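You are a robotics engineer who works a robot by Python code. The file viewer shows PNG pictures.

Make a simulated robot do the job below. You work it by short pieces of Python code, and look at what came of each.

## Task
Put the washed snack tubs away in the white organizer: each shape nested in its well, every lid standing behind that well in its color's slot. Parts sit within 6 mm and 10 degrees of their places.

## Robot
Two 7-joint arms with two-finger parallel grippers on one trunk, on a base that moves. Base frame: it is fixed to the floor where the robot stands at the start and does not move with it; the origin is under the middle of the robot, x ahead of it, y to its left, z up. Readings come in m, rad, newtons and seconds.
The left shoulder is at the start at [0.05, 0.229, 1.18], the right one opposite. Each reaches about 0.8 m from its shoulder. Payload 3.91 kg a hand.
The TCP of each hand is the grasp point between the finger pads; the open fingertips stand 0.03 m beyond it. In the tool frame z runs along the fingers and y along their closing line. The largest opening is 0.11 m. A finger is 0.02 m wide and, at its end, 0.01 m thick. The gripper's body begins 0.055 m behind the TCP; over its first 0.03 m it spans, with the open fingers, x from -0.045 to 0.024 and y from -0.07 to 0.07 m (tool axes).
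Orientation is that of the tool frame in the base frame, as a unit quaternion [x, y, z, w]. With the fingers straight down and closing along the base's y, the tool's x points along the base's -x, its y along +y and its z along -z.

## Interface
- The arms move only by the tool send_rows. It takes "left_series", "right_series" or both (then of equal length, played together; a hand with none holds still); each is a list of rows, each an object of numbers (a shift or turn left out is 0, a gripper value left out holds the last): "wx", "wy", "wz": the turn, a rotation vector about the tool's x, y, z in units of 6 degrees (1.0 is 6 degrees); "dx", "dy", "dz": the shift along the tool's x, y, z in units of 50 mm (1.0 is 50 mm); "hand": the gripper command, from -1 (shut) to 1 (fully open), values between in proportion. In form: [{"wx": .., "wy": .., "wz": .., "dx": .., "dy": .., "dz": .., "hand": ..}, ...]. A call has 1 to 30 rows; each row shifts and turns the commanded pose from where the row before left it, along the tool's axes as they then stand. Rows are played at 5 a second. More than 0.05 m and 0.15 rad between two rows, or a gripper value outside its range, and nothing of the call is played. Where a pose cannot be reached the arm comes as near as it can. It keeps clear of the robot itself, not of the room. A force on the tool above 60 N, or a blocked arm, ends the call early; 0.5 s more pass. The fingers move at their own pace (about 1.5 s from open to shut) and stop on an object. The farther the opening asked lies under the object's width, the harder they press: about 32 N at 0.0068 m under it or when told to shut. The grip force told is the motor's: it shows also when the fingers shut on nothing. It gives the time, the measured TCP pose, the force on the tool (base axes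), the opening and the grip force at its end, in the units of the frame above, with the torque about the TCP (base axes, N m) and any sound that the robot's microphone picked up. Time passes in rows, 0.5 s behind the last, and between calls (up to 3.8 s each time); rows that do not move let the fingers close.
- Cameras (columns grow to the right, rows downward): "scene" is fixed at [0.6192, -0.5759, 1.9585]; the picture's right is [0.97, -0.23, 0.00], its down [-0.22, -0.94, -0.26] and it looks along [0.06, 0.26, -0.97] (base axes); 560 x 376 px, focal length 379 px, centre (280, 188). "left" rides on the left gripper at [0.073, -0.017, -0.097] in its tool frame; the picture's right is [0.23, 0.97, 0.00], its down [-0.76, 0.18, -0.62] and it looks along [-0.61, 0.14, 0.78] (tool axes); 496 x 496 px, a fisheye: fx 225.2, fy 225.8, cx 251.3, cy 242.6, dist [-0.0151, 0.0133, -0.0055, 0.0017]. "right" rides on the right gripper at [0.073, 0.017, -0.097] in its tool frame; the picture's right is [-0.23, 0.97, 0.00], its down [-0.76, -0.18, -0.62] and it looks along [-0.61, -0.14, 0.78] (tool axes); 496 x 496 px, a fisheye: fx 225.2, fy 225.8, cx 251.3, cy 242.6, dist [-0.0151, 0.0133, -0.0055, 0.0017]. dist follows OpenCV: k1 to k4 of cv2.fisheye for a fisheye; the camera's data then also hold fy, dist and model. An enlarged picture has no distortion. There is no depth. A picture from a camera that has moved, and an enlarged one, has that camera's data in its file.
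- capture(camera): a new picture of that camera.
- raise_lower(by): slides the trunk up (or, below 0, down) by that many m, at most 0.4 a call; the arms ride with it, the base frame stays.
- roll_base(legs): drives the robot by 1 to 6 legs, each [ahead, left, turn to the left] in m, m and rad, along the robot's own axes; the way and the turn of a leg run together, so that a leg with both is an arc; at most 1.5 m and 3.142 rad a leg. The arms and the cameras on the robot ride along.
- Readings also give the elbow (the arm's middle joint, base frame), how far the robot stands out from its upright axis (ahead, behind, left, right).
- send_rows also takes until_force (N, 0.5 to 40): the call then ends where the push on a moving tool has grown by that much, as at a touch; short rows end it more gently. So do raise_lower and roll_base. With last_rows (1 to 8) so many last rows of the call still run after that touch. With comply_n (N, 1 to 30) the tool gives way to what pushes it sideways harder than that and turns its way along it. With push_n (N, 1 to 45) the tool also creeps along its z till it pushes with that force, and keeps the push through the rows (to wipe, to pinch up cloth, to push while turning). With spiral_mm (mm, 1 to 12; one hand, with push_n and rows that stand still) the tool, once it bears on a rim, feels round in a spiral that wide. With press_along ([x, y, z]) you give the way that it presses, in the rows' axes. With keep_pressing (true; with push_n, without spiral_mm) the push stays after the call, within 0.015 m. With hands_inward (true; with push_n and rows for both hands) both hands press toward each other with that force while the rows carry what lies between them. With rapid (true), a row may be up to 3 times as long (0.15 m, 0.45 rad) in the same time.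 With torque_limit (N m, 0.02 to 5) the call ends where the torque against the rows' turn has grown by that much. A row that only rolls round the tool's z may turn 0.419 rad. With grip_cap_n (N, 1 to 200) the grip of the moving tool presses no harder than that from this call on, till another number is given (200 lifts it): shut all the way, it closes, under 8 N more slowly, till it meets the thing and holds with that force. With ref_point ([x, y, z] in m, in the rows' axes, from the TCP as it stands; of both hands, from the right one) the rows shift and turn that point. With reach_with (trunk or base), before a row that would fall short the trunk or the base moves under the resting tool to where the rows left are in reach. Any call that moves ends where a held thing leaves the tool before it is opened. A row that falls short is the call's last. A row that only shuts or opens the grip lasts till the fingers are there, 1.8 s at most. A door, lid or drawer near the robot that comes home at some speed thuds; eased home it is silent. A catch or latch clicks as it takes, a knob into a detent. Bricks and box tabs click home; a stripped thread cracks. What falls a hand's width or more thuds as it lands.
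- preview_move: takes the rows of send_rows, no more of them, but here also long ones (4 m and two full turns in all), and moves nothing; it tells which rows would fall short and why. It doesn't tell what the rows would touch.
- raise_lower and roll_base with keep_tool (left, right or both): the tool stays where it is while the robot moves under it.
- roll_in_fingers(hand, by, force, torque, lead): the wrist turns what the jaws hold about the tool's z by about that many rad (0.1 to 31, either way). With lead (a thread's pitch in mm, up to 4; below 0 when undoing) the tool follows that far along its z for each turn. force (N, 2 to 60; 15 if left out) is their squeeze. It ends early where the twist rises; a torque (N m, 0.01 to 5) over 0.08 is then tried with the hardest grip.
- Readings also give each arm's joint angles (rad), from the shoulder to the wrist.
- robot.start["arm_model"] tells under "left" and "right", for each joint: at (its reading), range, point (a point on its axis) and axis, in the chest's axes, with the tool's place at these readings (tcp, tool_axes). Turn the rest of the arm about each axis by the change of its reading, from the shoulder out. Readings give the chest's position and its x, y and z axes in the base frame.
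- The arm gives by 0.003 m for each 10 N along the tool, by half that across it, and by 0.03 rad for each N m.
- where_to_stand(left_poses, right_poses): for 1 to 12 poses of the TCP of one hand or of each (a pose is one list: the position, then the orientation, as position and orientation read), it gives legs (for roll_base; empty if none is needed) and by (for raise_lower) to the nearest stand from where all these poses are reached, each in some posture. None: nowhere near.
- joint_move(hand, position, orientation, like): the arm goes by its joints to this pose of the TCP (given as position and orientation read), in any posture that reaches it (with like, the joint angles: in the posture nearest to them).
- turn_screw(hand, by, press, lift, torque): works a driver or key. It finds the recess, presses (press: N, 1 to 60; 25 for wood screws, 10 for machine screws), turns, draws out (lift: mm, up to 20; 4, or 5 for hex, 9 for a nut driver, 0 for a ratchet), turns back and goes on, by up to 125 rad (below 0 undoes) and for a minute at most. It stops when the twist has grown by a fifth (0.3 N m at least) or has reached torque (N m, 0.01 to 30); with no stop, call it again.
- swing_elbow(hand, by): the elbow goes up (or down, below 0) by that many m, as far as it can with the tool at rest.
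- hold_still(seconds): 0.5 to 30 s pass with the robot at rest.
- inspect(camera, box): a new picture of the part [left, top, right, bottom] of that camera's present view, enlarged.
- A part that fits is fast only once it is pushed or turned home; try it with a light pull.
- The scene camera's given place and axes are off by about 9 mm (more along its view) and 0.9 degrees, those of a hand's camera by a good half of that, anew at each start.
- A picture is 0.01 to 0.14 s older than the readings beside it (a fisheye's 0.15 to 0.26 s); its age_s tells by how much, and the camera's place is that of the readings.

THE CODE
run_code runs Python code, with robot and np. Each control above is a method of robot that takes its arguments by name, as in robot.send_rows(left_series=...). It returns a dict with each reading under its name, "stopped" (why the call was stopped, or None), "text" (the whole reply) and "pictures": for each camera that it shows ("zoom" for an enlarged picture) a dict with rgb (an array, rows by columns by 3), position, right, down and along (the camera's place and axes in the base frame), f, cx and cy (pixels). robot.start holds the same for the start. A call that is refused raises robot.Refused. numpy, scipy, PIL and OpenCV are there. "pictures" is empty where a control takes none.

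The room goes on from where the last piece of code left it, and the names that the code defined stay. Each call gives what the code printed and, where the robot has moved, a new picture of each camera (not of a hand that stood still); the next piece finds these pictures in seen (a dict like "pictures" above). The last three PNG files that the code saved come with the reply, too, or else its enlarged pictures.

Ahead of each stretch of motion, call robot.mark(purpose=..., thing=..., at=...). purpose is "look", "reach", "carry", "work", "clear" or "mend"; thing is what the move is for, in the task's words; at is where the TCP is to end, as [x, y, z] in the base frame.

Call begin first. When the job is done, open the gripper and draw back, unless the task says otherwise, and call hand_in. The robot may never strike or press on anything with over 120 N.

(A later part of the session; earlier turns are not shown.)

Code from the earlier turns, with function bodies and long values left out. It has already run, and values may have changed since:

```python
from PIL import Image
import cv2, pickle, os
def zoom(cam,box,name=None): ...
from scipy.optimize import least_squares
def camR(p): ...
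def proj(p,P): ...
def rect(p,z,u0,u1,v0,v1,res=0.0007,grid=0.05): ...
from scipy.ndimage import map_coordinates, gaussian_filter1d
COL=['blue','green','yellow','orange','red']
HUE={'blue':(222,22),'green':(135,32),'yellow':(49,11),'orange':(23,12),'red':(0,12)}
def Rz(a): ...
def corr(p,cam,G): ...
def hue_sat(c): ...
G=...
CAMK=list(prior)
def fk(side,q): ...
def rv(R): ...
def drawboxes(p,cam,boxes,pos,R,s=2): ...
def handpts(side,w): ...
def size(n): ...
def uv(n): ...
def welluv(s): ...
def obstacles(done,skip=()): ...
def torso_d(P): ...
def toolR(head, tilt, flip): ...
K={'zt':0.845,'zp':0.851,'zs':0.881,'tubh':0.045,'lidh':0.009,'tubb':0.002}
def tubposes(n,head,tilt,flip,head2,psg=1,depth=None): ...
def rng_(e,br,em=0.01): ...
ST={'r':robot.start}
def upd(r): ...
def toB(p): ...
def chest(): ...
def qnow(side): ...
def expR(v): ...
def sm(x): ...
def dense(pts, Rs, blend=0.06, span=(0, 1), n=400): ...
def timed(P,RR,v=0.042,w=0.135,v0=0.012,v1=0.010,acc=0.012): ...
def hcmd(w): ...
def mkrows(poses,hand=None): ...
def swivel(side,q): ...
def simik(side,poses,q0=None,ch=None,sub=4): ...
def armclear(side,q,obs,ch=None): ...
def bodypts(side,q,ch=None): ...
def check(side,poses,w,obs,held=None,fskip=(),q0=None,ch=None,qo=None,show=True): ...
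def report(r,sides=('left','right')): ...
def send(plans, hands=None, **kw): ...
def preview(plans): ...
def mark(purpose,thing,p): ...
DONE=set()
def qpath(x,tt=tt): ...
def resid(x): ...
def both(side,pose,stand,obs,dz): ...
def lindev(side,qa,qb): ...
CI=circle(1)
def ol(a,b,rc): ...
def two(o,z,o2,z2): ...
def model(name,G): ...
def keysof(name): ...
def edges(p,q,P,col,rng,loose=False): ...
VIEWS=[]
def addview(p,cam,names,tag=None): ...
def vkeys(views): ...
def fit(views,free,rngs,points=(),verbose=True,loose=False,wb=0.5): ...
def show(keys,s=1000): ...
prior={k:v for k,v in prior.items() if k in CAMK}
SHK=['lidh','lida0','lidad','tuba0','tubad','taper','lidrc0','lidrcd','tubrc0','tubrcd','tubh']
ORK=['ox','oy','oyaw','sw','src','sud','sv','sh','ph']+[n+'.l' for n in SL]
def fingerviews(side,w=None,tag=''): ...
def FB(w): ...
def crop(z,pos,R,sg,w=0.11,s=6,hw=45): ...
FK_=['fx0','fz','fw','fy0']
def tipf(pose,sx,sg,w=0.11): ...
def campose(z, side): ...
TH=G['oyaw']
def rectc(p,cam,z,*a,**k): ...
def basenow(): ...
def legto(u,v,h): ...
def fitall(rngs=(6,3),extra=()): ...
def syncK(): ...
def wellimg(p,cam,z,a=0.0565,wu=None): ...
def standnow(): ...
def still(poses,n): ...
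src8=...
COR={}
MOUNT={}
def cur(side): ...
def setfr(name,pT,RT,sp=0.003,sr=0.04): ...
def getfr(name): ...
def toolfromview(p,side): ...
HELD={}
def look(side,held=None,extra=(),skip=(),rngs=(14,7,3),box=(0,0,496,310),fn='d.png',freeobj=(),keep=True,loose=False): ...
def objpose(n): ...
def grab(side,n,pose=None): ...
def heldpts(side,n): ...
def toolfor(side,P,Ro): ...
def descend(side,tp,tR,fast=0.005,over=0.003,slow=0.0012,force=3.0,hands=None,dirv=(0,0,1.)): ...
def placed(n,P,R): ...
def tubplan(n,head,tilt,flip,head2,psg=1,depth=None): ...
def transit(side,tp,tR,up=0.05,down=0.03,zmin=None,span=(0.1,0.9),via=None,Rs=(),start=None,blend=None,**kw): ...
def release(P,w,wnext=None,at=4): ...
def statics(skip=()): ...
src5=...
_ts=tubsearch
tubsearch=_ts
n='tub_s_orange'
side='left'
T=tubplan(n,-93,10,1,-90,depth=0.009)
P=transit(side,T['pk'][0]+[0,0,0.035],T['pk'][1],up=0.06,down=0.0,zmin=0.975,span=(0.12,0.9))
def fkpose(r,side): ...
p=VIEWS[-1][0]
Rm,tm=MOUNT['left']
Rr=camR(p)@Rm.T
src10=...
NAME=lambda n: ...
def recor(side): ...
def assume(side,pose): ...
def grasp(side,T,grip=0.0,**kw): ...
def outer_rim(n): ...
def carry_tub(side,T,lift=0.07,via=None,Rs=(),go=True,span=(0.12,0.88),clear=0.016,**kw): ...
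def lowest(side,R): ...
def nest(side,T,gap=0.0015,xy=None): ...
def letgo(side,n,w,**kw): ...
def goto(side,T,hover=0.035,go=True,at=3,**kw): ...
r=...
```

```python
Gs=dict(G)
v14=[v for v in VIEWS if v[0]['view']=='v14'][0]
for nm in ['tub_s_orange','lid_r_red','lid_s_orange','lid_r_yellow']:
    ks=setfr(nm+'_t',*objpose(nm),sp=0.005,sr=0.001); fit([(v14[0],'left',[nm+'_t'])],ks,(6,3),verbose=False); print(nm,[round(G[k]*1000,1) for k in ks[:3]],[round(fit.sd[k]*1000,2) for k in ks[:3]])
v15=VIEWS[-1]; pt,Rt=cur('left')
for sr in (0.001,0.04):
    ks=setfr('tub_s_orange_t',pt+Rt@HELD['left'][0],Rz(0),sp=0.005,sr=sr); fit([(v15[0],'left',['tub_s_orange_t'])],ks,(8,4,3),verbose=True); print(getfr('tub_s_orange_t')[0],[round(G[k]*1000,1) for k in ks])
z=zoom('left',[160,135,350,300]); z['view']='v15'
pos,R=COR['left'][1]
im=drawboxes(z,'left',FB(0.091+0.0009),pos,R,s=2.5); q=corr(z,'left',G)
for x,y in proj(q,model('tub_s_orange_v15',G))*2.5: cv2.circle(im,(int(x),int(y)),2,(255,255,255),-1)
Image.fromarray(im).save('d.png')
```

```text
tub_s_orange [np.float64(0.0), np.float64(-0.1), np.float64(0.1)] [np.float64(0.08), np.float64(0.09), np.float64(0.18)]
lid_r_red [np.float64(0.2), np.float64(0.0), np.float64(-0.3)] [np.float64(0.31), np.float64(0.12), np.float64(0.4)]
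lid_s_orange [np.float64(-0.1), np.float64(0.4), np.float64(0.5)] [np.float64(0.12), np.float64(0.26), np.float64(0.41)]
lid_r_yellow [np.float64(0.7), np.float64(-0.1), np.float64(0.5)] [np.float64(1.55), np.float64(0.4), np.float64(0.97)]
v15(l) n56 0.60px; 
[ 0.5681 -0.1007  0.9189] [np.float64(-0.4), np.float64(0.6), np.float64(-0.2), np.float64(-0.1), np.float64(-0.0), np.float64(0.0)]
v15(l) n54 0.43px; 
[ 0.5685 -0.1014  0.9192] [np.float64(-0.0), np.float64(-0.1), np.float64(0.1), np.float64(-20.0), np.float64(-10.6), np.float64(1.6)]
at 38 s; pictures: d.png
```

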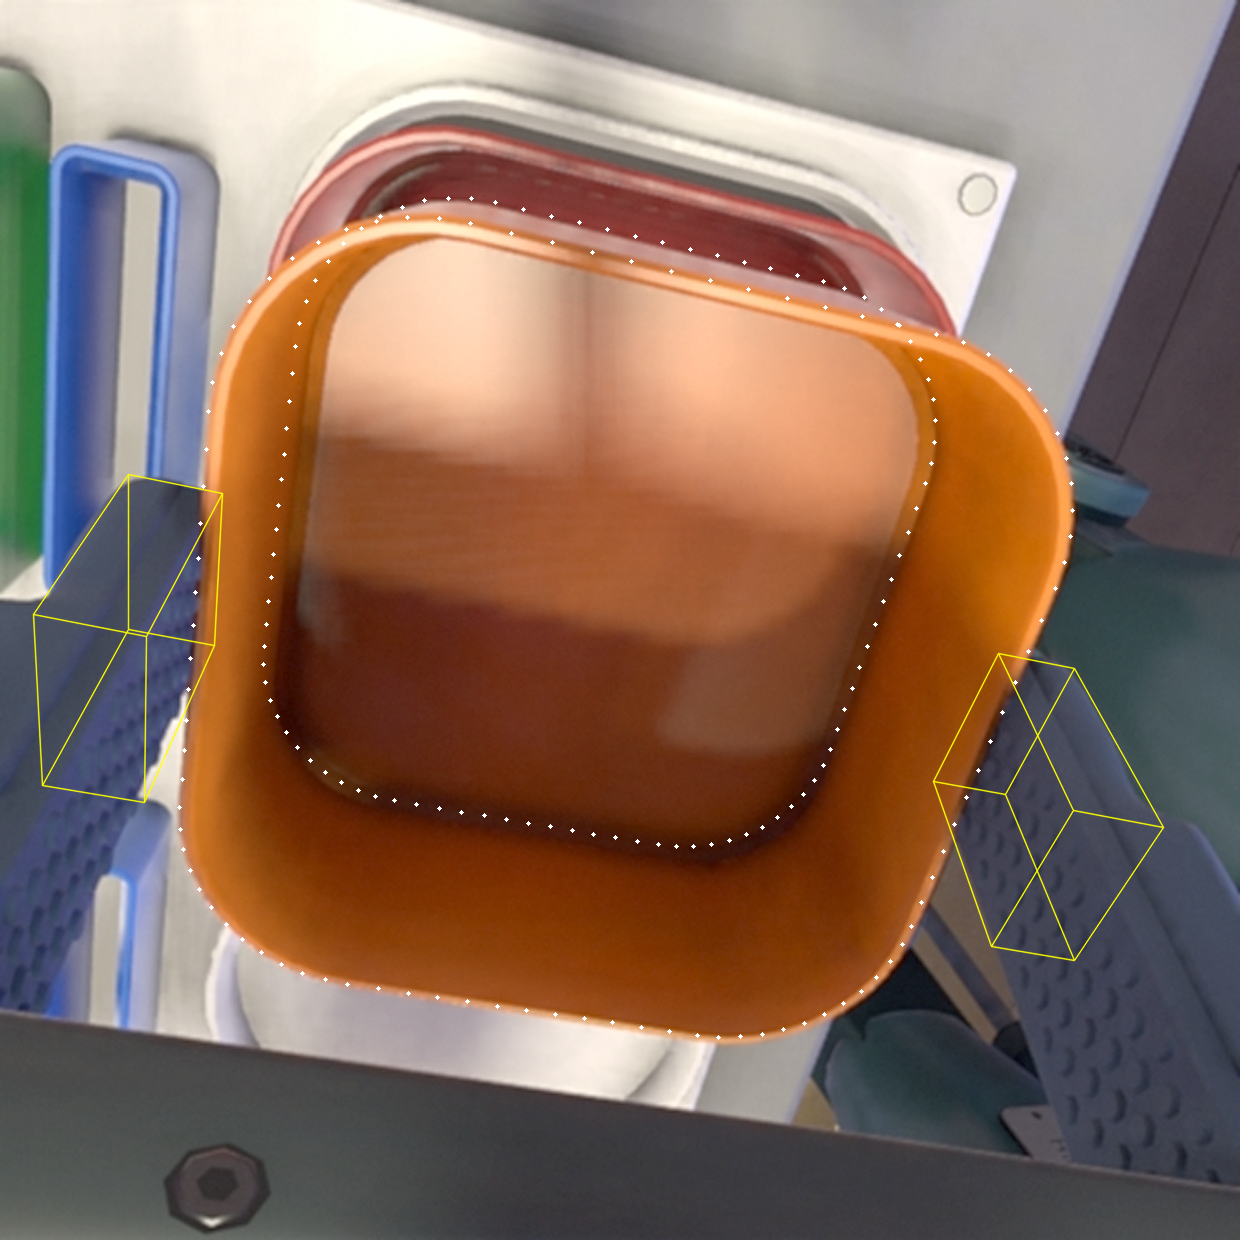

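```python
print(cur('left')[0],v15[0]['position'],v15[0]['age_s'])
p=look('left',held=n,fn=None,keep=False); print(p['position'],p['age_s'])
report(robot.hold_still(seconds=0.5),['left'])
p=look('left',held=n,fn=None,keep=False); print(p['position'],p['age_s'])
```

```text
[ 0.5676 -0.0978  0.9832] [ 0.4787 -0.3678  1.0892] 0.227
v16(l) n465 0.37px; 
  tool [ 0.5676 -0.0978  0.9833] vs reading [1.0806 1.2569 1.6762] mm [ 0.12  0.08 -0.1 ] deg
v16(l) n53 0.46px; 
  held: change [ 0.0058 -0.0539  0.0568] mm [-0.09 -0.01  0.02] deg; sd [0.2 0.3 0.2 7.6 6.2 5.2] 
  at [ 0.5685 -0.1015  0.9192] normal [-0.011   0.0197  0.9997] xaxis [0.9999 0.0016 0.0109]
[ 0.4787 -0.3678  1.0892] 0.227
t 38.0 stopped: None chest [0.2558 0.1127 1.2693] []
  left p [ 0.5665 -0.0991  0.9817] F [0.4, 0.3, -0.3] open 0.091 grip 31.9 q [ 1.248 -0.223 -1.6    1.447 -1.918  1.405  0.162] sw 76 elbow [0.5946 0.2296 1.1732]
v16(l) n445 0.32px; 
  tool [ 0.5669 -0.0983  0.9817] vs reading [ 0.3502  0.7636 -0.0148] mm [0.08 0.14 0.02] deg
v16(l) n57 0.42px; 
  held: change [-0.0032 -0.0151  0.0556] mm [-0.06 -0.09  0.06] deg; sd [0.2 0.2 0.2 6.9 5.8 4.6] 
  at [ 0.5677 -0.102   0.9177] normal [-0.0116  0.0213  0.9997] xaxis [0.9999 0.0021 0.0116]
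[ 0.4787 -0.3678  1.0893] 0.237
at 38 s; pictures: scene, 398_zoom.png, 399_zoom.png, 400_zoom.png
```

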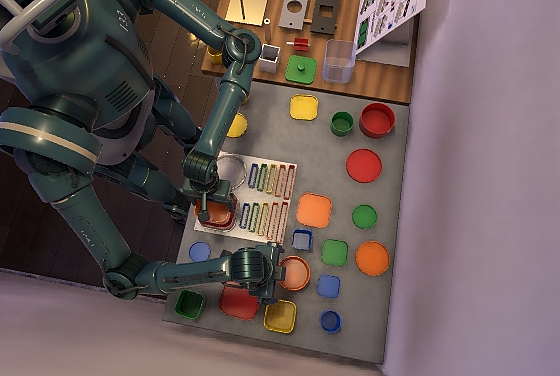

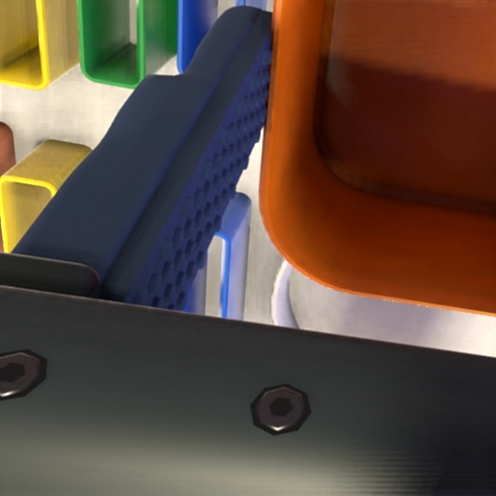

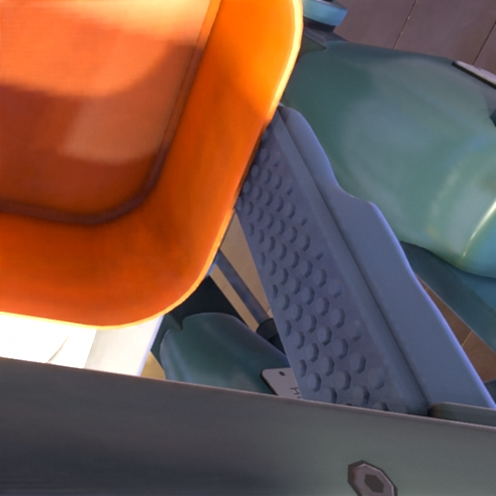

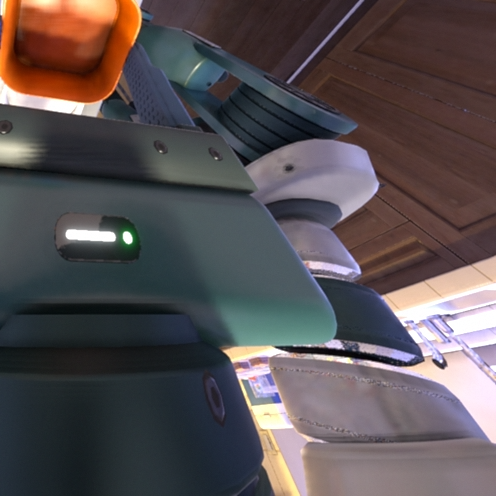

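```python
src10=src10.replace("still(P,1)","still(P,3)"); exec(src10); open('lib10.py','w').write(src10)
for v in VIEWS[1:]:
    lag=v[0]['view'] not in ('v1','v2','v4','v6','v11')
    for k in vkeys([v]): prior[k]=(0,(0.003 if lag else 0.0007) if '.t' in k else (0.005 if lag else 0.0015))
src8=src8.replace("COR={}\nMOUNT={}\n","").replace("HELD={}\n","").replace("(0,0.0008 if '.t' in k else 0.002)","(0,0.0008 if '.t' in k else 0.0016)"); exec(src8); open('lib8.py','w').write(src8)
po,Rh=HELD[side]; pt,Rt=cur(side); P_=pt+Rt@po; R_=Rt@Rh; T_=P_+R_@[0,0,0.045]; R2=expR(0.4*rv(R_)); HELD[side]=(Rt.T@(T_-R2@[0,0,0.045]-pt),Rt.T@R2)
mark('carry',NAME(n),T['pl'][0])
r=nest(side,T)
if not r['stopped']:
    letgo(side,n,0.102); placed(n,np.r_[welluv('s'),K['zp']+0.002],Rz(0))
    for o in tubsearch('tub_r_red',standnow(),DONE,'left',10,(1,),tilts=(25,30,35,40)): print('   ',*o)
```

```text
drop left 11.9 mm
t 40.7 stopped: None chest [0.2559 0.1126 1.2693] ["left joints allow a turn about the tool's z of: [3.142, -3.142]"]
  left p [ 0.5692 -0.101   0.9355] F [0.4, -0.3, -0.3] open 0.091 grip 31.8 q [ 1.18  -0.239 -1.67   1.363 -1.963  1.33   0.124] sw 76 elbow [0.5879 0.228  1.1538]
   off left [ 1.0804 -2.0335 -0.4274] mm [-0.09 -0.31  0.04] deg
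   to target (reading) [ 1.0804 -2.0335 -0.4274]
t 41.3 stopped: None chest [0.2558 0.1127 1.2693] ["left joints allow a turn about the tool's z of: [3.142, -3.142]"]
  left p [ 0.5691 -0.101   0.9353] F [-0.3, -0.9, -0.2] open 0.102 grip 0.1 q [ 1.18  -0.239 -1.672  1.363 -1.963  1.33   0.126] sw 76 elbow [0.5879 0.228  1.1538]
    32.0 left tilt 30 flip 1 -1 -30 -60 br 1 (15, 135) (55, 130) 33 116 0.032 0.021
    30.0 left tilt 30 flip 1 -1 -30 -30 br 1 (15, 135) (65, 115) 33 108 0.032 0.021
    29.0 left tilt 30 flip 1 -1 -30 -90 br 1 (15, 135) (45, 130) 33 117 0.032 0.021
    26.5 left tilt 35 flip 1 -1 -30 -90 br 1 (15, 135) (45, 115) 39 118 0.026 0.021
    26.0 left tilt 30 flip 0 1 30 -60 br 1 (55, 135) (40, 130) 31 112 0.03 0.021
    26.0 left tilt 30 flip 1 1 30 -60 br 1 (55, 135) (40, 130) 31 112 0.03 0.021
    26.0 left tilt 30 flip 1 -1 -30 -120 br 1 (15, 135) (40, 130) 33 111 0.032 0.021
    24.0 left tilt 40 flip 1 -1 -30 -90 br 1 (10, 135) (45, 105) 44 118 0.019 0.021
    23.5 left tilt 35 flip 0 1 30 -60 br 1 (60, 135) (45, 120) 37 114 0.025 0.021
    23.5 left tilt 35 flip 1 1 30 -60 br 1 (60, 135) (45, 120) 37 114 0.026 0.021
at 41 s; pictures: scene, left
```

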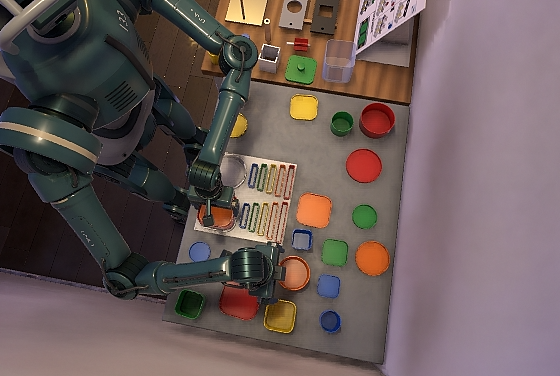

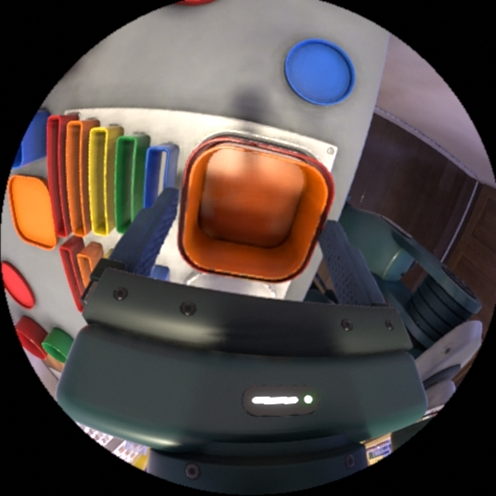

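```python
def wellcheck(p,cam,s,fn='d.png',res=0.00016):
    c=welluv(s); k=[n for n in DONE if n[:5]=='tub_'+s]; im=None
    z=K['zp']+K['tubh']+(len(k)-1)*K['tubb']; u0,u1,v0,v1=c[0]-0.07,c[0]+0.07,c[1]-0.07,c[1]+0.07
    q=corr(p,cam,G); im=rect(q,z,u0,u1,v0,v1,res,0); o_=Rz(-TH)@q['position']
    for n in k:
        a,rc=size(n); zi=K['zp']+K['tubh']+(4-COL.index(n.split('_')[2]))*K['tubb']
        o=(CI*a if s=='r' else ol(a,a,rc))+c; o=o_[:2]+(o-o_[:2])*(z-o_[2])/(zi-o_[2])
        for x,y in o: cv2.circle(im,(int((x-u0)/res*16),int((v1-y)/res*16)),20,(255,255,255),-1,cv2.LINE_AA,4)
    if fn: Image.fromarray(im).save(fn)
    return im
report(robot.hold_still(seconds=0.5),[])
p=look('left',fn=None); wellcheck(p,'left','s');
```

```text
t 41.8 stopped: None chest [0.2558 0.1127 1.2693] []
v16(l) n268 0.33px; 
  tool [ 0.5691 -0.1     0.9356] vs reading [0.0335 0.9329 0.2684] mm [0.11 0.15 0.  ] deg
at 42 s; pictures: scene, d.png
```

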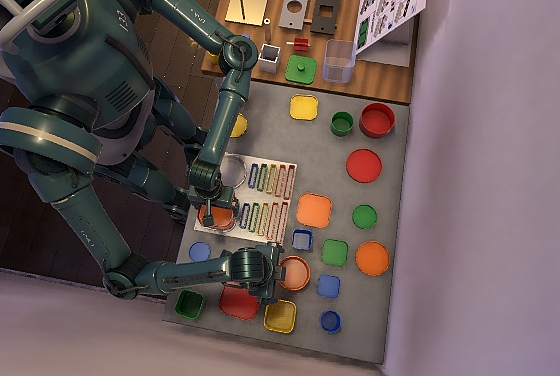

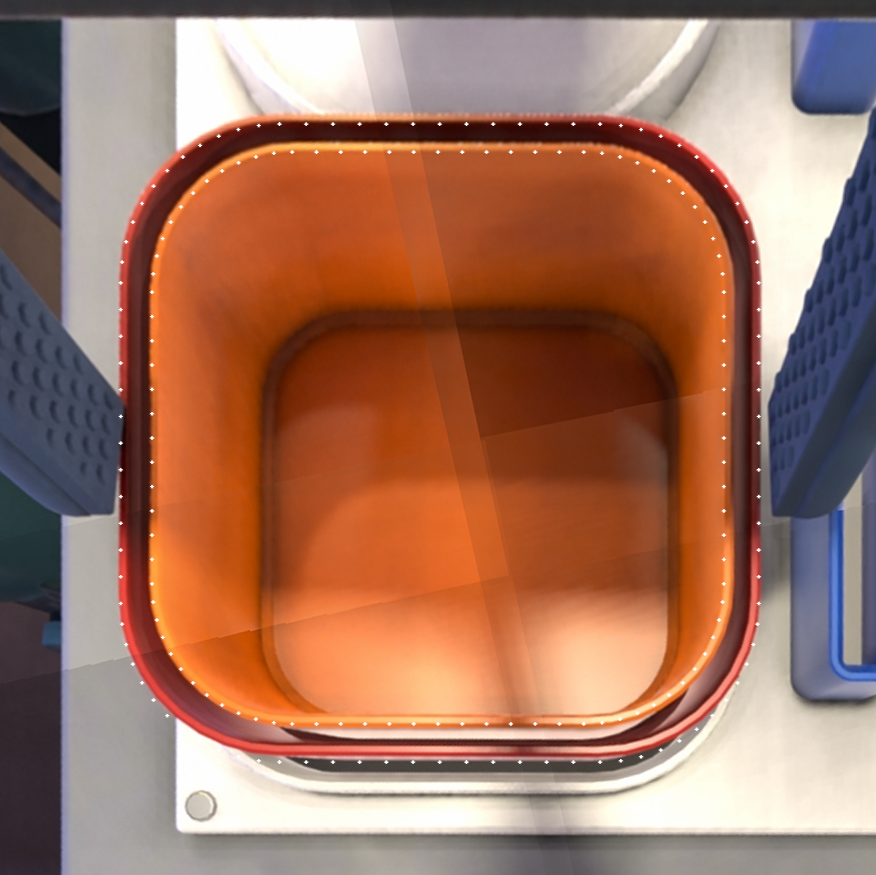

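```python
def rimfit(p,cam,n,z0,xy=None,rngs=(8,4,3),szz=0.004):
    # fits the top rim of a nested tub by its outer edge (bright rim against the darker gap)
    q=corr(p,cam,G); a,rc=size(n); s=n[4]; x=np.array([*(welluv(s) if xy is None else xy),z0,0.]); img=p['rgb'].astype(np.float32); h0,dh=HUE[n.split('_')[2]]
    def pts(x): o=(CI*a if s=='r' else ol(a,a,rc))@Rz(x[3])[:2,:2].T+x[:2]; return np.c_[o,np.full(len(o),x[2])]@Rz(TH).T
    for rng in rngs:
        uv_=proj(q,pts(x)); tg=np.roll(uv_,-1,0)-np.roll(uv_,1,0); nr=np.c_[tg[:,1],-tg[:,0]]; nr/=np.linalg.norm(nr,axis=1)[:,None]; nr*=np.sign((nr*(uv_-uv_.mean(0))).sum(1))[:,None]
        ss=np.arange(-rng-3,rng+3.01,0.5); S=(uv_[:,None]+ss[None,:,None]*nr[:,None]).astype(np.float32)
        pr=cv2.remap(img,S[...,0],S[...,1],cv2.INTER_LINEAR); h,sa,va=[y.reshape(pr.shape[:2]) for y in hue_sat(pr)]
        m=((abs((h-h0+180)%360-180)<dh*0.8)&(sa>0.25))*va; g=-gaussian_filter1d(m,1.5,axis=1,order=1); j=g[:,6:-6].argmax(1)+6; ok=(g[np.arange(len(j)),j]>0.04)&(j>6)&(j<len(ss)-7)
        e=uv_+ss[j][:,None]*nr
        f=lambda y: np.r_[((proj(q,pts(y))-e)*nr).sum(1)[ok],(y[2]-z0)/szz,y[3]*10]
        x=least_squares(f,x,loss='cauchy',x_scale=0.001).x
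    return x,int(ok.sum())
for nn,z0 in (('tub_s_red',K['zp']+0.045),('tub_s_orange',K['zp']+0.048)):
    x,k=rimfit(p,'left',nn,z0); print(nn,(x[:2]-welluv('s'))*1000,'z over plate',(x[2]-K['zp'])*1000,np.degrees(x[3]),k)
n='tub_r_red'; TL=tubplan(n,-30,32,1,-75,psg=-1); print(TL['pk'][0],TL['pl'][0])
r=goto('left',TL,hover=0.045)
if r: look('left',freeobj=[n])
```

```text
tub_s_red [0.1257 0.7197] z over plate 46.00246660384 -0.03793499288587237 81
tub_s_orange [ 1.0405 -1.0361] z over plate 50.33355443508969 -0.025381901133540007 93
[0.9589 0.2252 0.9028] [0.5184 0.0137 0.9097]
left 18 rows | body 0.075 tub_r_green@18 | fing -0.001 tub_s_orange@0 | arm 0.080 sheet@17 | torso 0.086 @0 | other 0.059 @3 | jm 0.161 q2@1 | err 0.000
   swivel [76, 76, 78, 78, 77, 76, 74] 74 q_end [ 1.19  0.32 -1.31  0.78 -1.9   0.85 -0.03]
  preview: every row is in reach
t 46.1 stopped: None chest [0.2558 0.1127 1.2694] ["left joints allow a turn about the tool's z of: [2.967, -3.142]"]
  left p [0.9579 0.2235 0.9476] F [-0.3, -0.7, -0.2] open 0.022 grip 0.1 q [ 1.18   0.326 -1.286  0.801 -1.927  0.862 -0.023] sw 74 elbow [0.6036 0.4024 1.1587]
   off left [-0.9247 -1.7436 -0.2008] mm [-0.14 -0.04 -0.12] deg
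v17(l) n641 0.39px; 
  tool [0.9579 0.2242 0.9472] vs reading [ 0.0002  0.7275 -0.3519] mm [-0.11  0.01 -0.04] deg
at 46 s; pictures: scene, left, d.png
```

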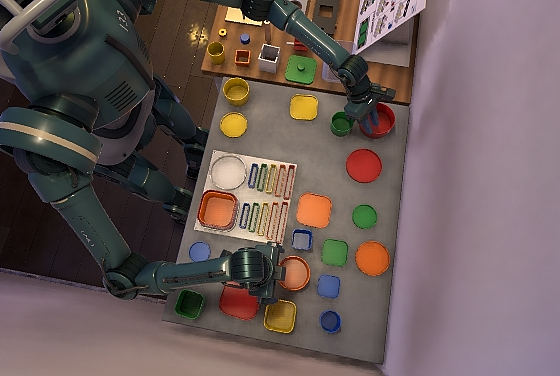

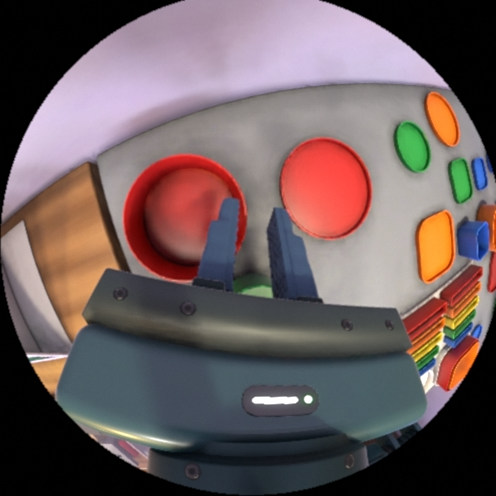

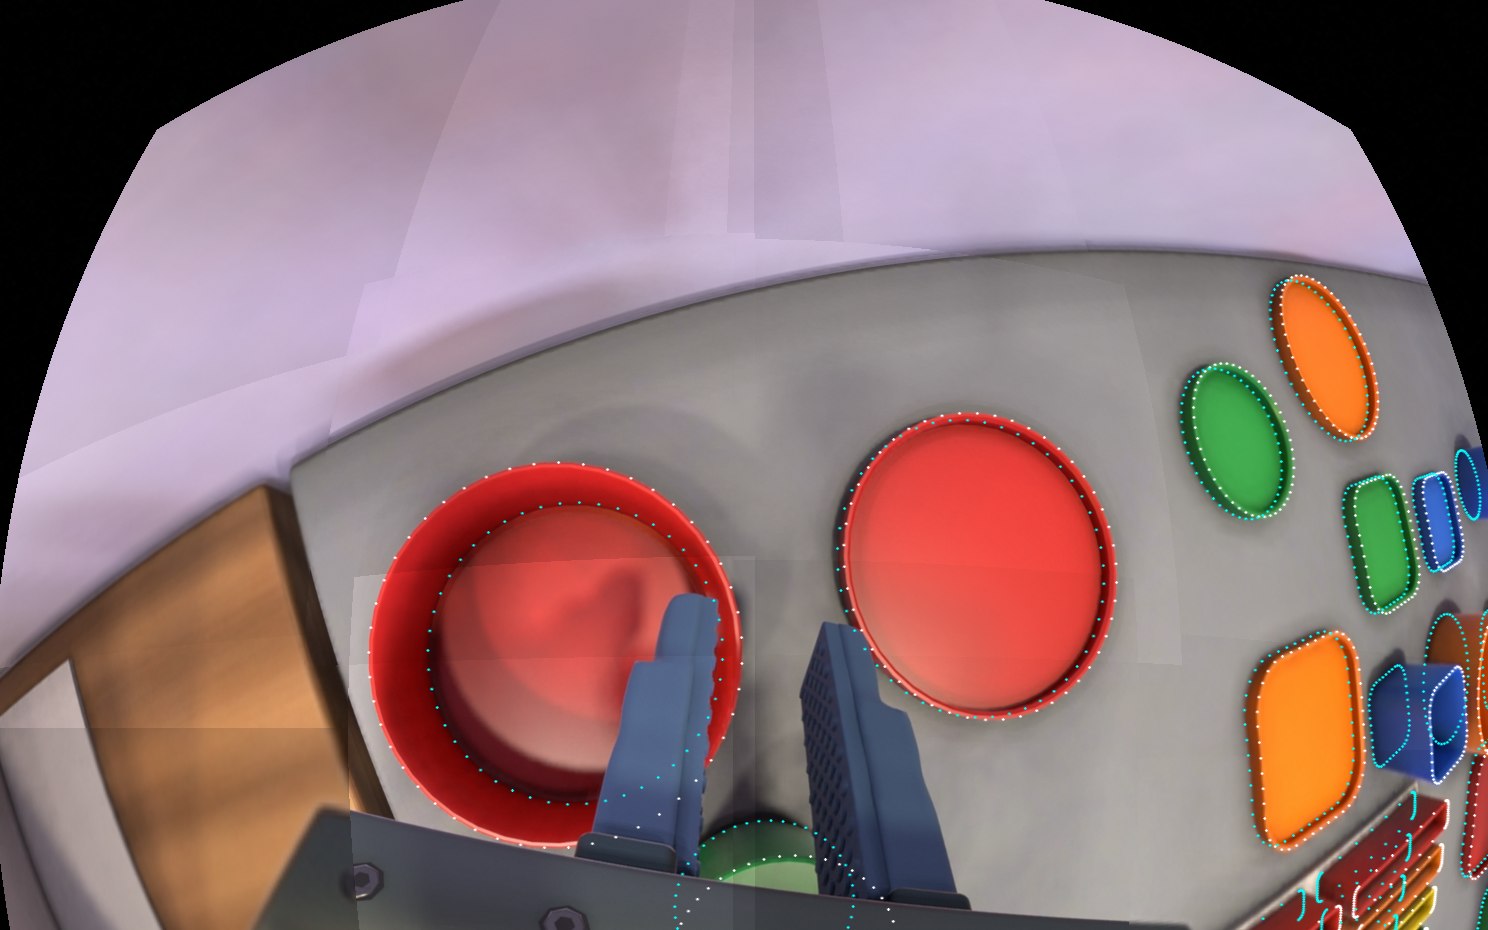

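```python
K['tubb']=0.004; K['tubh']=0.045
side='left'; n='tub_r_red'
r=grasp(side,TL)
if 0.0005<r['left_opening']<0.008:
    r=carry_tub(side,TL,lift=0.075)
    if r: look(side,held=n)
```

```text
t 48.5 stopped: None chest [0.2556 0.1126 1.2694] ["left joints allow a turn about the tool's z of: [2.793, -3.142]"]
  left p [0.9579 0.2268 0.9032] F [-0.6, -0.3, 1.0] open 0.0041 grip 32.7 q [ 1.127  0.257 -1.281  0.649 -1.908  0.771 -0.113] sw 73 elbow [0.5999 0.3808 1.1424]
   off left [-1.3268  1.5353  0.3992] mm [ 0.11 -0.24  0.24] deg
left 18 rows | body 0.030 tub_r_green@0 | fing 0.021 table@0 | arm 0.082 sheet@2 | torso 0.057 @18 | other 0.219 @16 | jm 0.314 q5@18 | err 0.000
   held 0 9 25 21 28 30 30 30 30 46 41 41 41 41 41 38 24 19 16
   swivel [72, 74, 76, 76, 74, 67, 64] 64 q_end [ 0.92  0.32 -1.65  2.12 -2.55  1.18  0.59]
  preview: every row is in reach
t 52.8 stopped: None chest [0.2566 0.1122 1.2702] ["left joints allow a turn about the tool's z of: [4.887, -2.618]"]
  left p [0.5189 0.0122 0.9362] F [-0.1, -0.8, -0.1] open 0.004 grip 32.1 q [ 0.92   0.318 -1.656  2.115 -2.552  1.176  0.599] sw 65 elbow [0.5607 0.4025 1.0895]
   off left [ 0.512  -1.5055 -1.5336] mm [0.13 0.12 0.13] deg
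v18(l) n430 0.21px; 
  tool [0.5192 0.0129 0.9365] vs reading [0.2816 0.6815 0.3163] mm [-0.09  0.03 -0.02] deg
v18(l) n46 0.45px; 
  held: change [ 3.0383 -4.0746 -3.1903] mm [-0.99  3.72  0.  ] deg; sd [ 0.4  0.4  0.4 14.9 13.3] 
  at [0.5682 0.017  0.8815] normal [ 0.0608 -0.0343  0.9976] xaxis [ 0.7065 -0.7045 -0.0673]
at 53 s; pictures: scene, left, d.png
```

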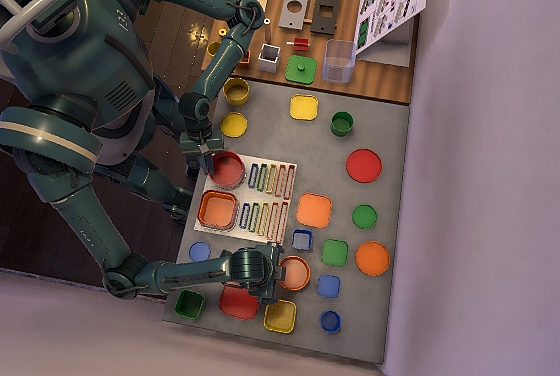

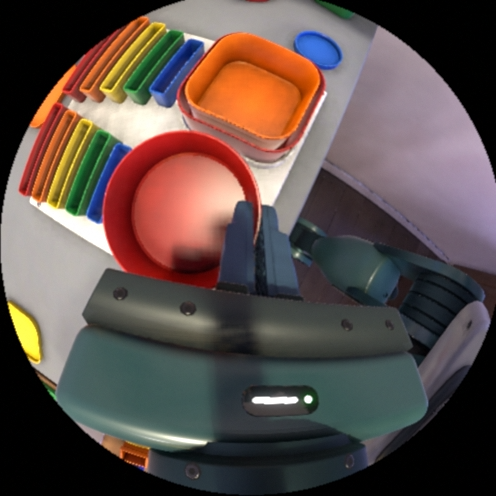

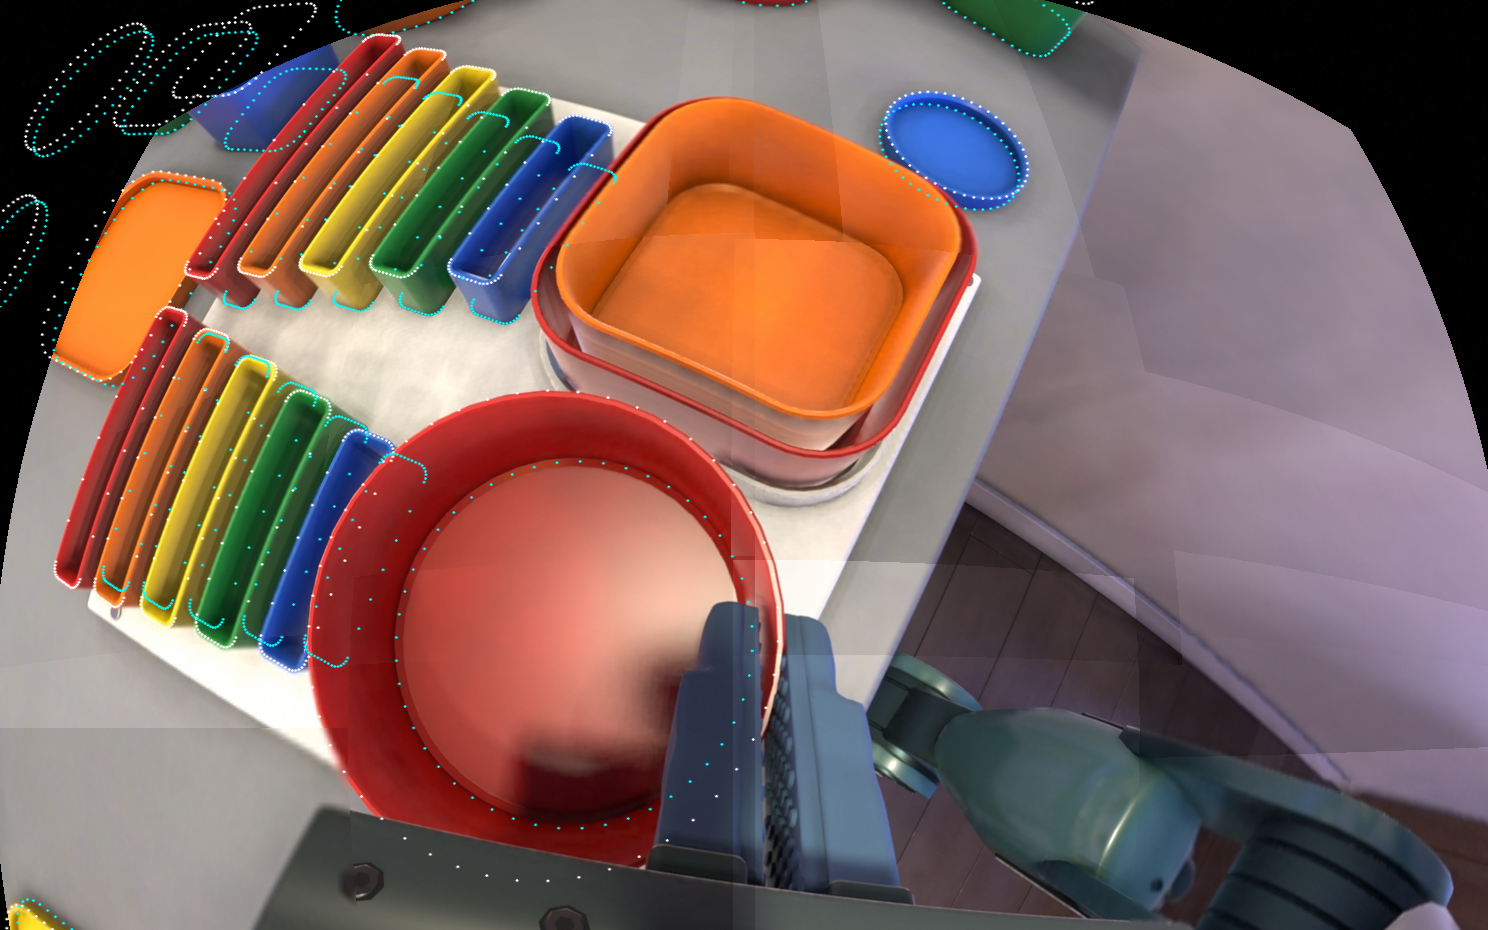

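```python
def levelR(side):
    pt,Rt=cur(side); Ro=Rt@HELD[side][1]; ax=np.cross(Ro[:,2],[0,0,1.]); return expR(ax/np.linalg.norm(ax)*np.arcsin(np.linalg.norm(ax)))@Ro
tp,tR=toolfor(side,np.r_[welluv('r'),K['zp']+0.0005],levelR(side))
p,R=cur(side); print(tp-p)
mark('carry',NAME(n),tp)
P=timed(*dense([p,tp+[0,0,0.019],tp+[0,0,0.005]],[R,tR],blend=0.004,span=(0,0.4),n=100),v=0.005,w=0.03,v0=0.005,v1=0.004,acc=0.003)
P+=[(tp+[0,0,0.005-0.0013*(i+1)],tR) for i in range(7)]
r=send({side:P},until_force=3.0); report(robot.hold_still(seconds=0.5),[side])
look(side,held=n);
```

```text
[-0.0032  0.0076 -0.0259]
t 55.6 stopped: stopped in row 12 (left hand): the force on the tool changed by as much as was asked; the commanded pose now lies on the row's line, as far along as the tool got chest [0.2565 0.1122 1.2702] ["left joints allow a turn about the tool's z of: [4.538, -2.967]", "stopped in row 12 (left hand): the force on the tool changed by as much as was asked; the commanded pose now lies on the row's line, as far along as the tool got"]
  left p [0.5164 0.0207 0.9117] F [-0.4, 0.3, 1.7] open 0.004 grip 32.1 q [ 0.855  0.36  -1.707  2.108 -2.714  1.115  0.602] sw 64 elbow [0.5448 0.4175 1.0689]
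   off left [0.3947 0.2637 5.2245] mm [ 0.28 -0.19  0.01] deg
t 56.1 stopped: None chest [0.2565 0.1122 1.2702] []
  left p [0.5165 0.0206 0.9117] F [0.2, -0.4, 0.1] open 0.004 grip 32.0 q [ 0.855  0.36  -1.707  2.108 -2.714  1.115  0.602] sw 64 elbow [0.5448 0.4175 1.0689]
v19(l) n413 0.22px; 
  tool [0.5162 0.0214 0.9116] vs reading [-0.2901  0.7579 -0.0745] mm [-0.    0.1  -0.02] deg
v19(l) n46 0.42px; 
  held: change [-0.0925  0.3575 -0.1556] mm [1.14 0.49 0.  ] deg; sd [ 0.5  0.6  0.5 21.7 14.1] 
  at [0.5688 0.0242 0.8595] normal [-0.0097 -0.0249  0.9996] xaxis [ 0.7084 -0.7057 -0.0107]
at 56 s; pictures: scene, left, d.png
```

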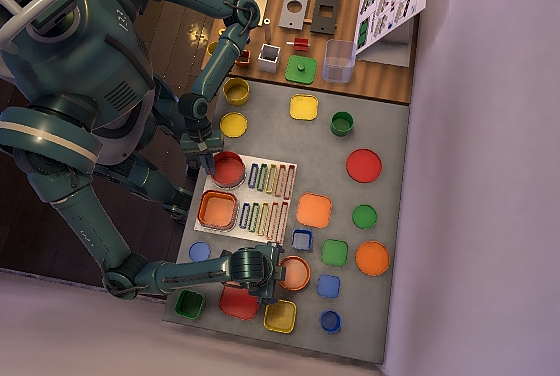

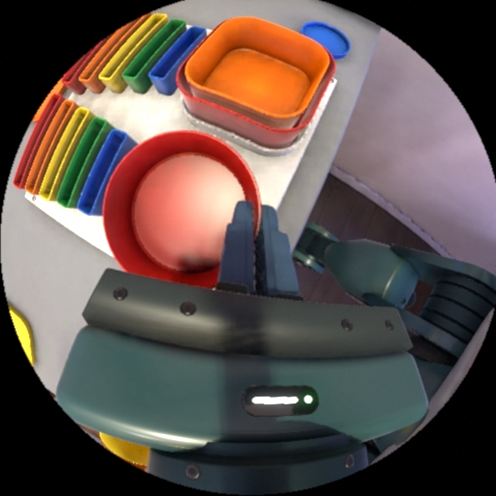

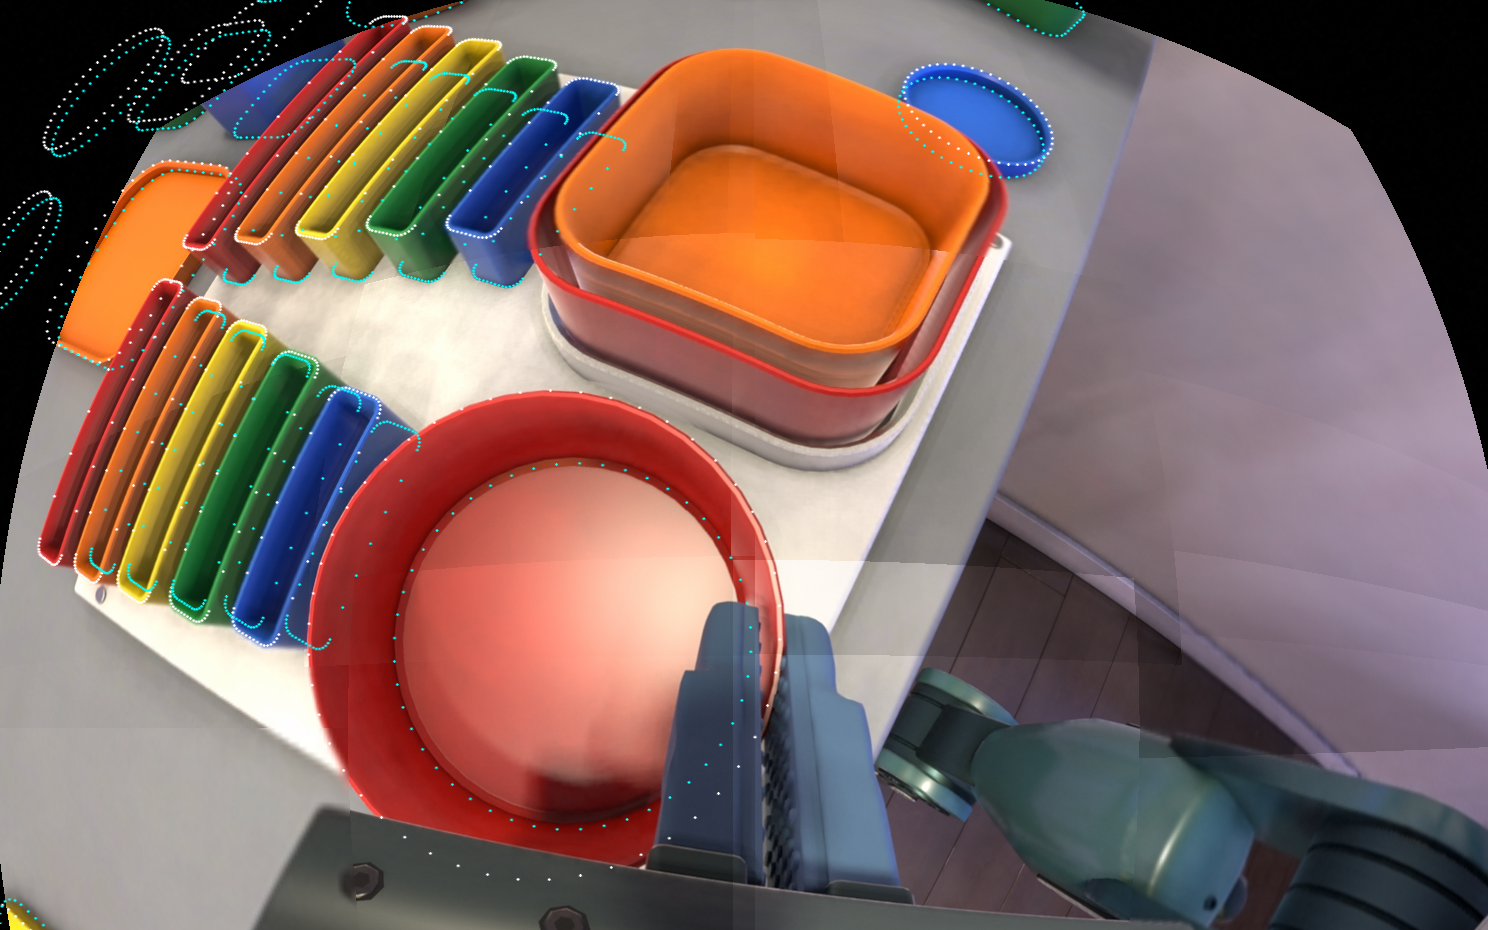

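```python
letgo('left',n,0.018); placed(n,np.r_[welluv('r'),K['zp']],Rz(0))
print(standnow())
for o in tubsearch('tub_r_orange',standnow(),DONE,'right',8,(0,),tilts=(0,15,25),flips=(0,)): print('   ',*o)
for o in tubsearch('tub_r_yellow',standnow(),DONE|{'tub_r_orange'},'left',12,(1,),tilts=(0,10,20),flips=(1,)): print('   ',*o)
def dry(side,T,q0=None,start=None,done=None,gk={},ck={}):
    done=DONE if done is None else done; n=T['n']
    P=transit(side,T['pk'][0]+[0,0,0.035],T['pk'][1],start=start,**{**dict(up=0.05,down=0.0,zmin=0.98),**gk})+[T['pk']]
    q,_=check(side,P,T['w'],obstacles(done,[n]),q0=q0)
    P2=transit(side,T['pl'][0]+[0,0,0.055],T['pl'][1],start=T['pk'],**{**dict(up=0.08,down=0.02),**ck})+[T['pl']]
    q,_=check(side,P2,T['w']-0.016,obstacles(done,[n]),q0=q); return q,P+P2[1:]
for a in [(0,0,0,0),(0,15,0,60),(30,20,0,75),(60,25,0,90)]:
    print(a); T=tubplan('tub_r_orange',*a); q,P=dry('right',T); preview({'right':P})
```

```text
t 56.7 stopped: None chest [0.2566 0.1121 1.2702] ["left joints allow a turn about the tool's z of: [4.538, -2.967]"]
  left p [0.5164 0.0208 0.9115] F [0.8, -0.2, -0.2] open 0.0182 grip 0.1 q [ 0.852  0.367 -1.707  2.11  -2.723  1.105  0.604] sw 64 elbow [0.5433 0.4167 1.0741]
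(np.float64(0.2565920674995416), np.float64(0.11213808851728607), np.float64(-0.05791409616739694), np.float64(1.2702))
    37.5 right tilt 25 flip 0 1 60 60 br 0 (-5, 130) (20, 120) 61 131 0.06 0.034
    34.5 right tilt 25 flip 0 1 30 60 br 0 (-50, 125) (20, 120) 76 131 0.06 0.011
    34.5 right tilt 25 flip 0 1 90 60 br 0 (15, 135) (20, 120) 39 131 0.061 0.027
    28.5 right tilt 25 flip 0 1 -30 60 br 0 (-30, 125) (20, 120) 83 131 0.06 0.008
    27.5 right tilt 25 flip 0 1 90 90 br 0 (15, 135) (30, 125) 39 124 0.061 0.027
    25.5 right tilt 25 flip 0 1 -60 60 br 0 (-25, 130) (20, 120) 74 131 0.06 0.033
    24.5 right tilt 25 flip 0 1 60 90 br 0 (-5, 130) (30, 125) 61 124 0.06 0.034
    22.5 right tilt 15 flip 0 1 60 60 br 0 (5, 130) (40, 125) 61 128 0.07 0.033
    45.0 left tilt 10 flip 1 1 -150 -150 br 1 (60, 115) (50, 145) 128 98 0.033 0.029
    45.0 left tilt 10 flip 1 1 -120 -120 br 1 (55, 115) (45, 150) 131 102 0.041 0.034
    42.0 left tilt 10 flip 1 1 -150 -180 br 1 (60, 115) (55, 140) 128 93 0.033 0.029
    42.0 left tilt 10 flip 1 1 -150 -120 br 1 (60, 115) (45, 150) 128 102 0.033 0.029
    42.0 left tilt 10 flip 1 1 -120 -150 br 1 (55, 115) (50, 145) 131 98 0.041 0.034
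    42.0 left tilt 10 flip 1 1 -120 -90 br 1 (55, 115) (45, 145) 131 106 0.041 0.034
    40.0 left tilt 10 flip 1 1 -180 -180 br 1 (65, 120) (55, 140) 127 93 0.039 0.025
    40.0 left tilt 20 flip 1 1 -150 -150 br 1 (60, 115) (40, 145) 122 94 0.024 0.03
    40.0 left tilt 20 flip 1 1 -120 -120 br 1 (50, 110) (35, 140) 127 104 0.029 0.034
    39.0 left tilt 10 flip 1 1 -150 -90 br 1 (60, 115) (45, 145) 128 106 0.033 0.029
    39.0 left tilt 10 flip 1 1 -150 150 br 1 (60, 115) (60, 135) 128 91 0.033 0.029
    39.0 left tilt 10 flip 1 1 -120 -180 br 1 (55, 115) (55, 140) 131 93 0.041 0.034
(0, 0, 0, 0)
right 9 rows | body 0.078 tub_s_blue@9 | fing 0.004 tub_s_blue@9 | arm 0.072 wallR@1 | torso 0.156 @9 | other 0.189 @9 | jm 0.170 q6@3 | err 0.000
   swivel [44, 42, 41, 42] 42 q_end [ 0.87  0.44 -0.57  0.98  0.7  -1.65  0.1 ]
right 16 rows | body 0.078 tub_s_blue@0 | fing 0.004 tub_r_red@16 | arm 0.104 wallR@9 | torso 0.143 @16 | other -0.019 @16 | jm 0.032 q6@13 | err 0.000
   swivel [42, 41, 43, 52, 55, 54] 55 q_end [ 0.74  0.48 -1.22  2.09  0.89 -1.82  1.32]
  preview: every row is in reach
(0, 15, 0, 60)
right 9 rows | body 0.069 tub_s_yellow@9 | fing 0.004 tub_s_blue@9 | arm 0.072 wallR@2 | torso 0.154 @9 | other 0.209 @9 | jm 0.213 q6@2 | err 0.000
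   swivel [44, 42, 42, 43] 43 q_end [ 0.66  0.54 -0.48  1.31  0.66 -1.48  0.19]
right 16 rows | body 0.069 tub_s_yellow@0 | fing 0.004 tub_r_red@16 | arm 0.090 wallR@7 | torso 0.129 @16 | other -0.023 @16 | jm 0.095 q6@13 | err 0.000
   swivel [43, 42, 44, 45, 43, 40] 42 q_end [ 0.38  0.53 -0.89  2.23  0.68 -1.71  0.04]
  preview: every row is in reach
(30, 20, 0, 75)
right 9 rows | body 0.065 tub_s_yellow@9 | fing 0.011 tub_s_blue@9 | arm 0.071 wallR@2 | torso 0.160 @9 | other 0.223 @9 | jm 0.213 q6@2 | err 0.000
   swivel [44, 43, 45, 45] 45 q_end [ 0.64  0.61 -0.46  1.28  0.88 -1.38 -0.4 ]
right 16 rows | body 0.065 tub_s_yellow@0 | fing 0.004 tub_r_red@16 | arm 0.073 wallR@7 | torso 0.136 @16 | other -0.013 @16 | jm 0.197 q4@14 | err 0.000
   swivel [45, 45, 47, 47, 44, 42] 43 q_end [ 0.34  0.58 -0.82  2.22  0.8  -1.61 -0.28]
  preview: every row is in reach
(60, 25, 0, 90)
right 13 rows | body 0.061 tub_s_yellow@13 | fing 0.035 lid_s_blue@13 | arm 0.069 wallR@3 | torso 0.164 @13 | other 0.221 @13 | jm 0.225 q6@2 | err 0.000
   swivel [44, 43, 44, 44, 44] 45 q_end [ 0.72  0.6  -0.45  1.07  1.12 -1.42 -1.08]
right 16 rows | body 0.061 tub_s_yellow@0 | fing 0.004 tub_r_red@16 | arm 0.071 wallR@7 | torso 0.137 @16 | other -0.013 @15 | jm 0.254 q4@14 | err 0.000
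   swivel [45, 44, 47, 47, 44, 42] 43 q_end [ 0.32  0.59 -0.73  2.16  0.96 -1.57 -0.62]
  preview: every row is in reach
at 57 s; pictures: scene, left
```

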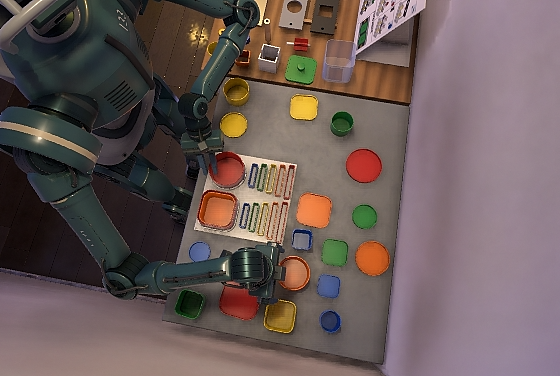

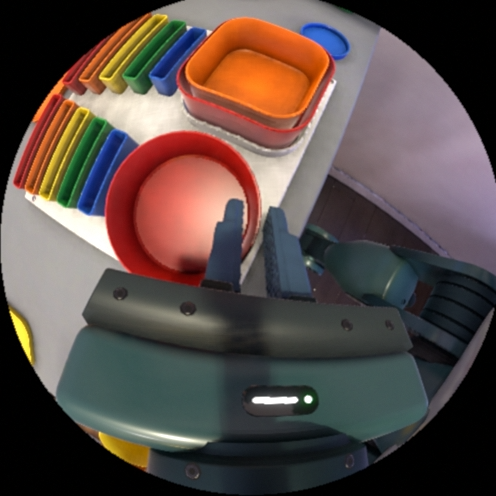

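```python
def goto2(plans,hover=0.035,go=True,mk='right',kws={}):
    Ps={};H={}
    for side,T in plans.items():
        kw={**dict(up=0.05,down=0.0,zmin=0.98,span=(0.1,0.9),at=3),**kws.get(side,{})}; at=kw.pop('at'); hv=kw.pop('hover',hover)
        Ps[side]=transit(side,T['pk'][0]+[0,0,hv],T['pk'][1],**kw); H[side]={at:T['w']}
        check(side,Ps[side],T['w'],obstacles(DONE))
    if preview(Ps)!='every row is in reach' or not go: return None
    mark('reach',NAME(plans[mk]['n']),plans[mk]['pk'][0])
    return send({s:still(P,3) for s,P in Ps.items()},H)
TR=tubplan('tub_r_orange',40,20,0,70,depth=0.009); TL=tubplan('tub_r_yellow',-125,10,1,-125,depth=0.008)
r=goto2({'left':TL,'right':TR},kws={'right':dict(up=0,zmin=None,down=0.02),'left':dict(up=0.055,at=4)})
if r:
    look('left',freeobj=['tub_r_yellow'],fn='d2.png'); look('right',freeobj=['tub_r_orange'])
```

```text
left 13 rows | body 0.044 tub_r_red@0 | fing -0.019 tub_r_red@0 | arm 0.075 stuff@0 | torso 0.044 @1 | other 0.221 @3 | jm 0.132 q4@10 | err 0.000
   swivel [63, 66, 81, 90, 95] 96 q_end [ 1.32  1.1  -1.84  2.34 -1.87  1.19 -0.85]
right 9 rows | body 0.101 tub_s_yellow@9 | fing 0.027 tub_r_orange@9 | arm 0.073 wallR@0 | torso 0.167 @9 | other 0.227 @9 | jm 0.263 q6@0 | err 0.000
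   swivel [44, 44, 45, 46] 46 q_end [ 0.7   0.64 -0.46  1.29  0.97 -1.47 -0.57]
  preview: every row is in reach
t 60.0 stopped: None chest [0.2556 0.1115 1.2721] ["left joints allow a turn about the tool's z of: [2.094, -3.84]", "right joints allow a turn about the tool's z of: [4.712, -2.443]"]
  left p [0.5378 0.2898 0.9526] F [0.4, -0.5, -0.7] open 0.0954 grip 0.0 q [ 1.29   1.107 -1.819  2.347 -1.89   1.19  -0.848] sw 96 elbow [0.4861 0.5947 1.2249]
  right p [ 0.8079 -0.2426  0.9538] F [0.0, 0.1, -0.3] open 0.1101 grip 0.0 q [ 0.703  0.635 -0.461  1.281  0.972 -1.464 -0.571] sw 46 elbow [ 0.4609 -0.3071  1.0873]
   off left [-3.6483 -0.296  -1.7409] mm [-0.34 -0.09  0.14] deg
   off right [0.8456 0.1037 0.1289] mm [-0.07 -0.08 -0.02] deg
v20(l) n320 0.20px; 
  tool [0.5401 0.2912 0.9525] vs reading [ 2.3341  1.4328 -0.1342] mm [-0.03 -0.1  -0.12] deg
v21(r) n873 0.35px; 
  tool [ 0.8086 -0.2432  0.9527] vs reading [ 0.6606 -0.5944 -1.0594] mm [0.01 0.07 0.04] deg
at 60 s; pictures: scene, right, left, d2.png, d.png
```

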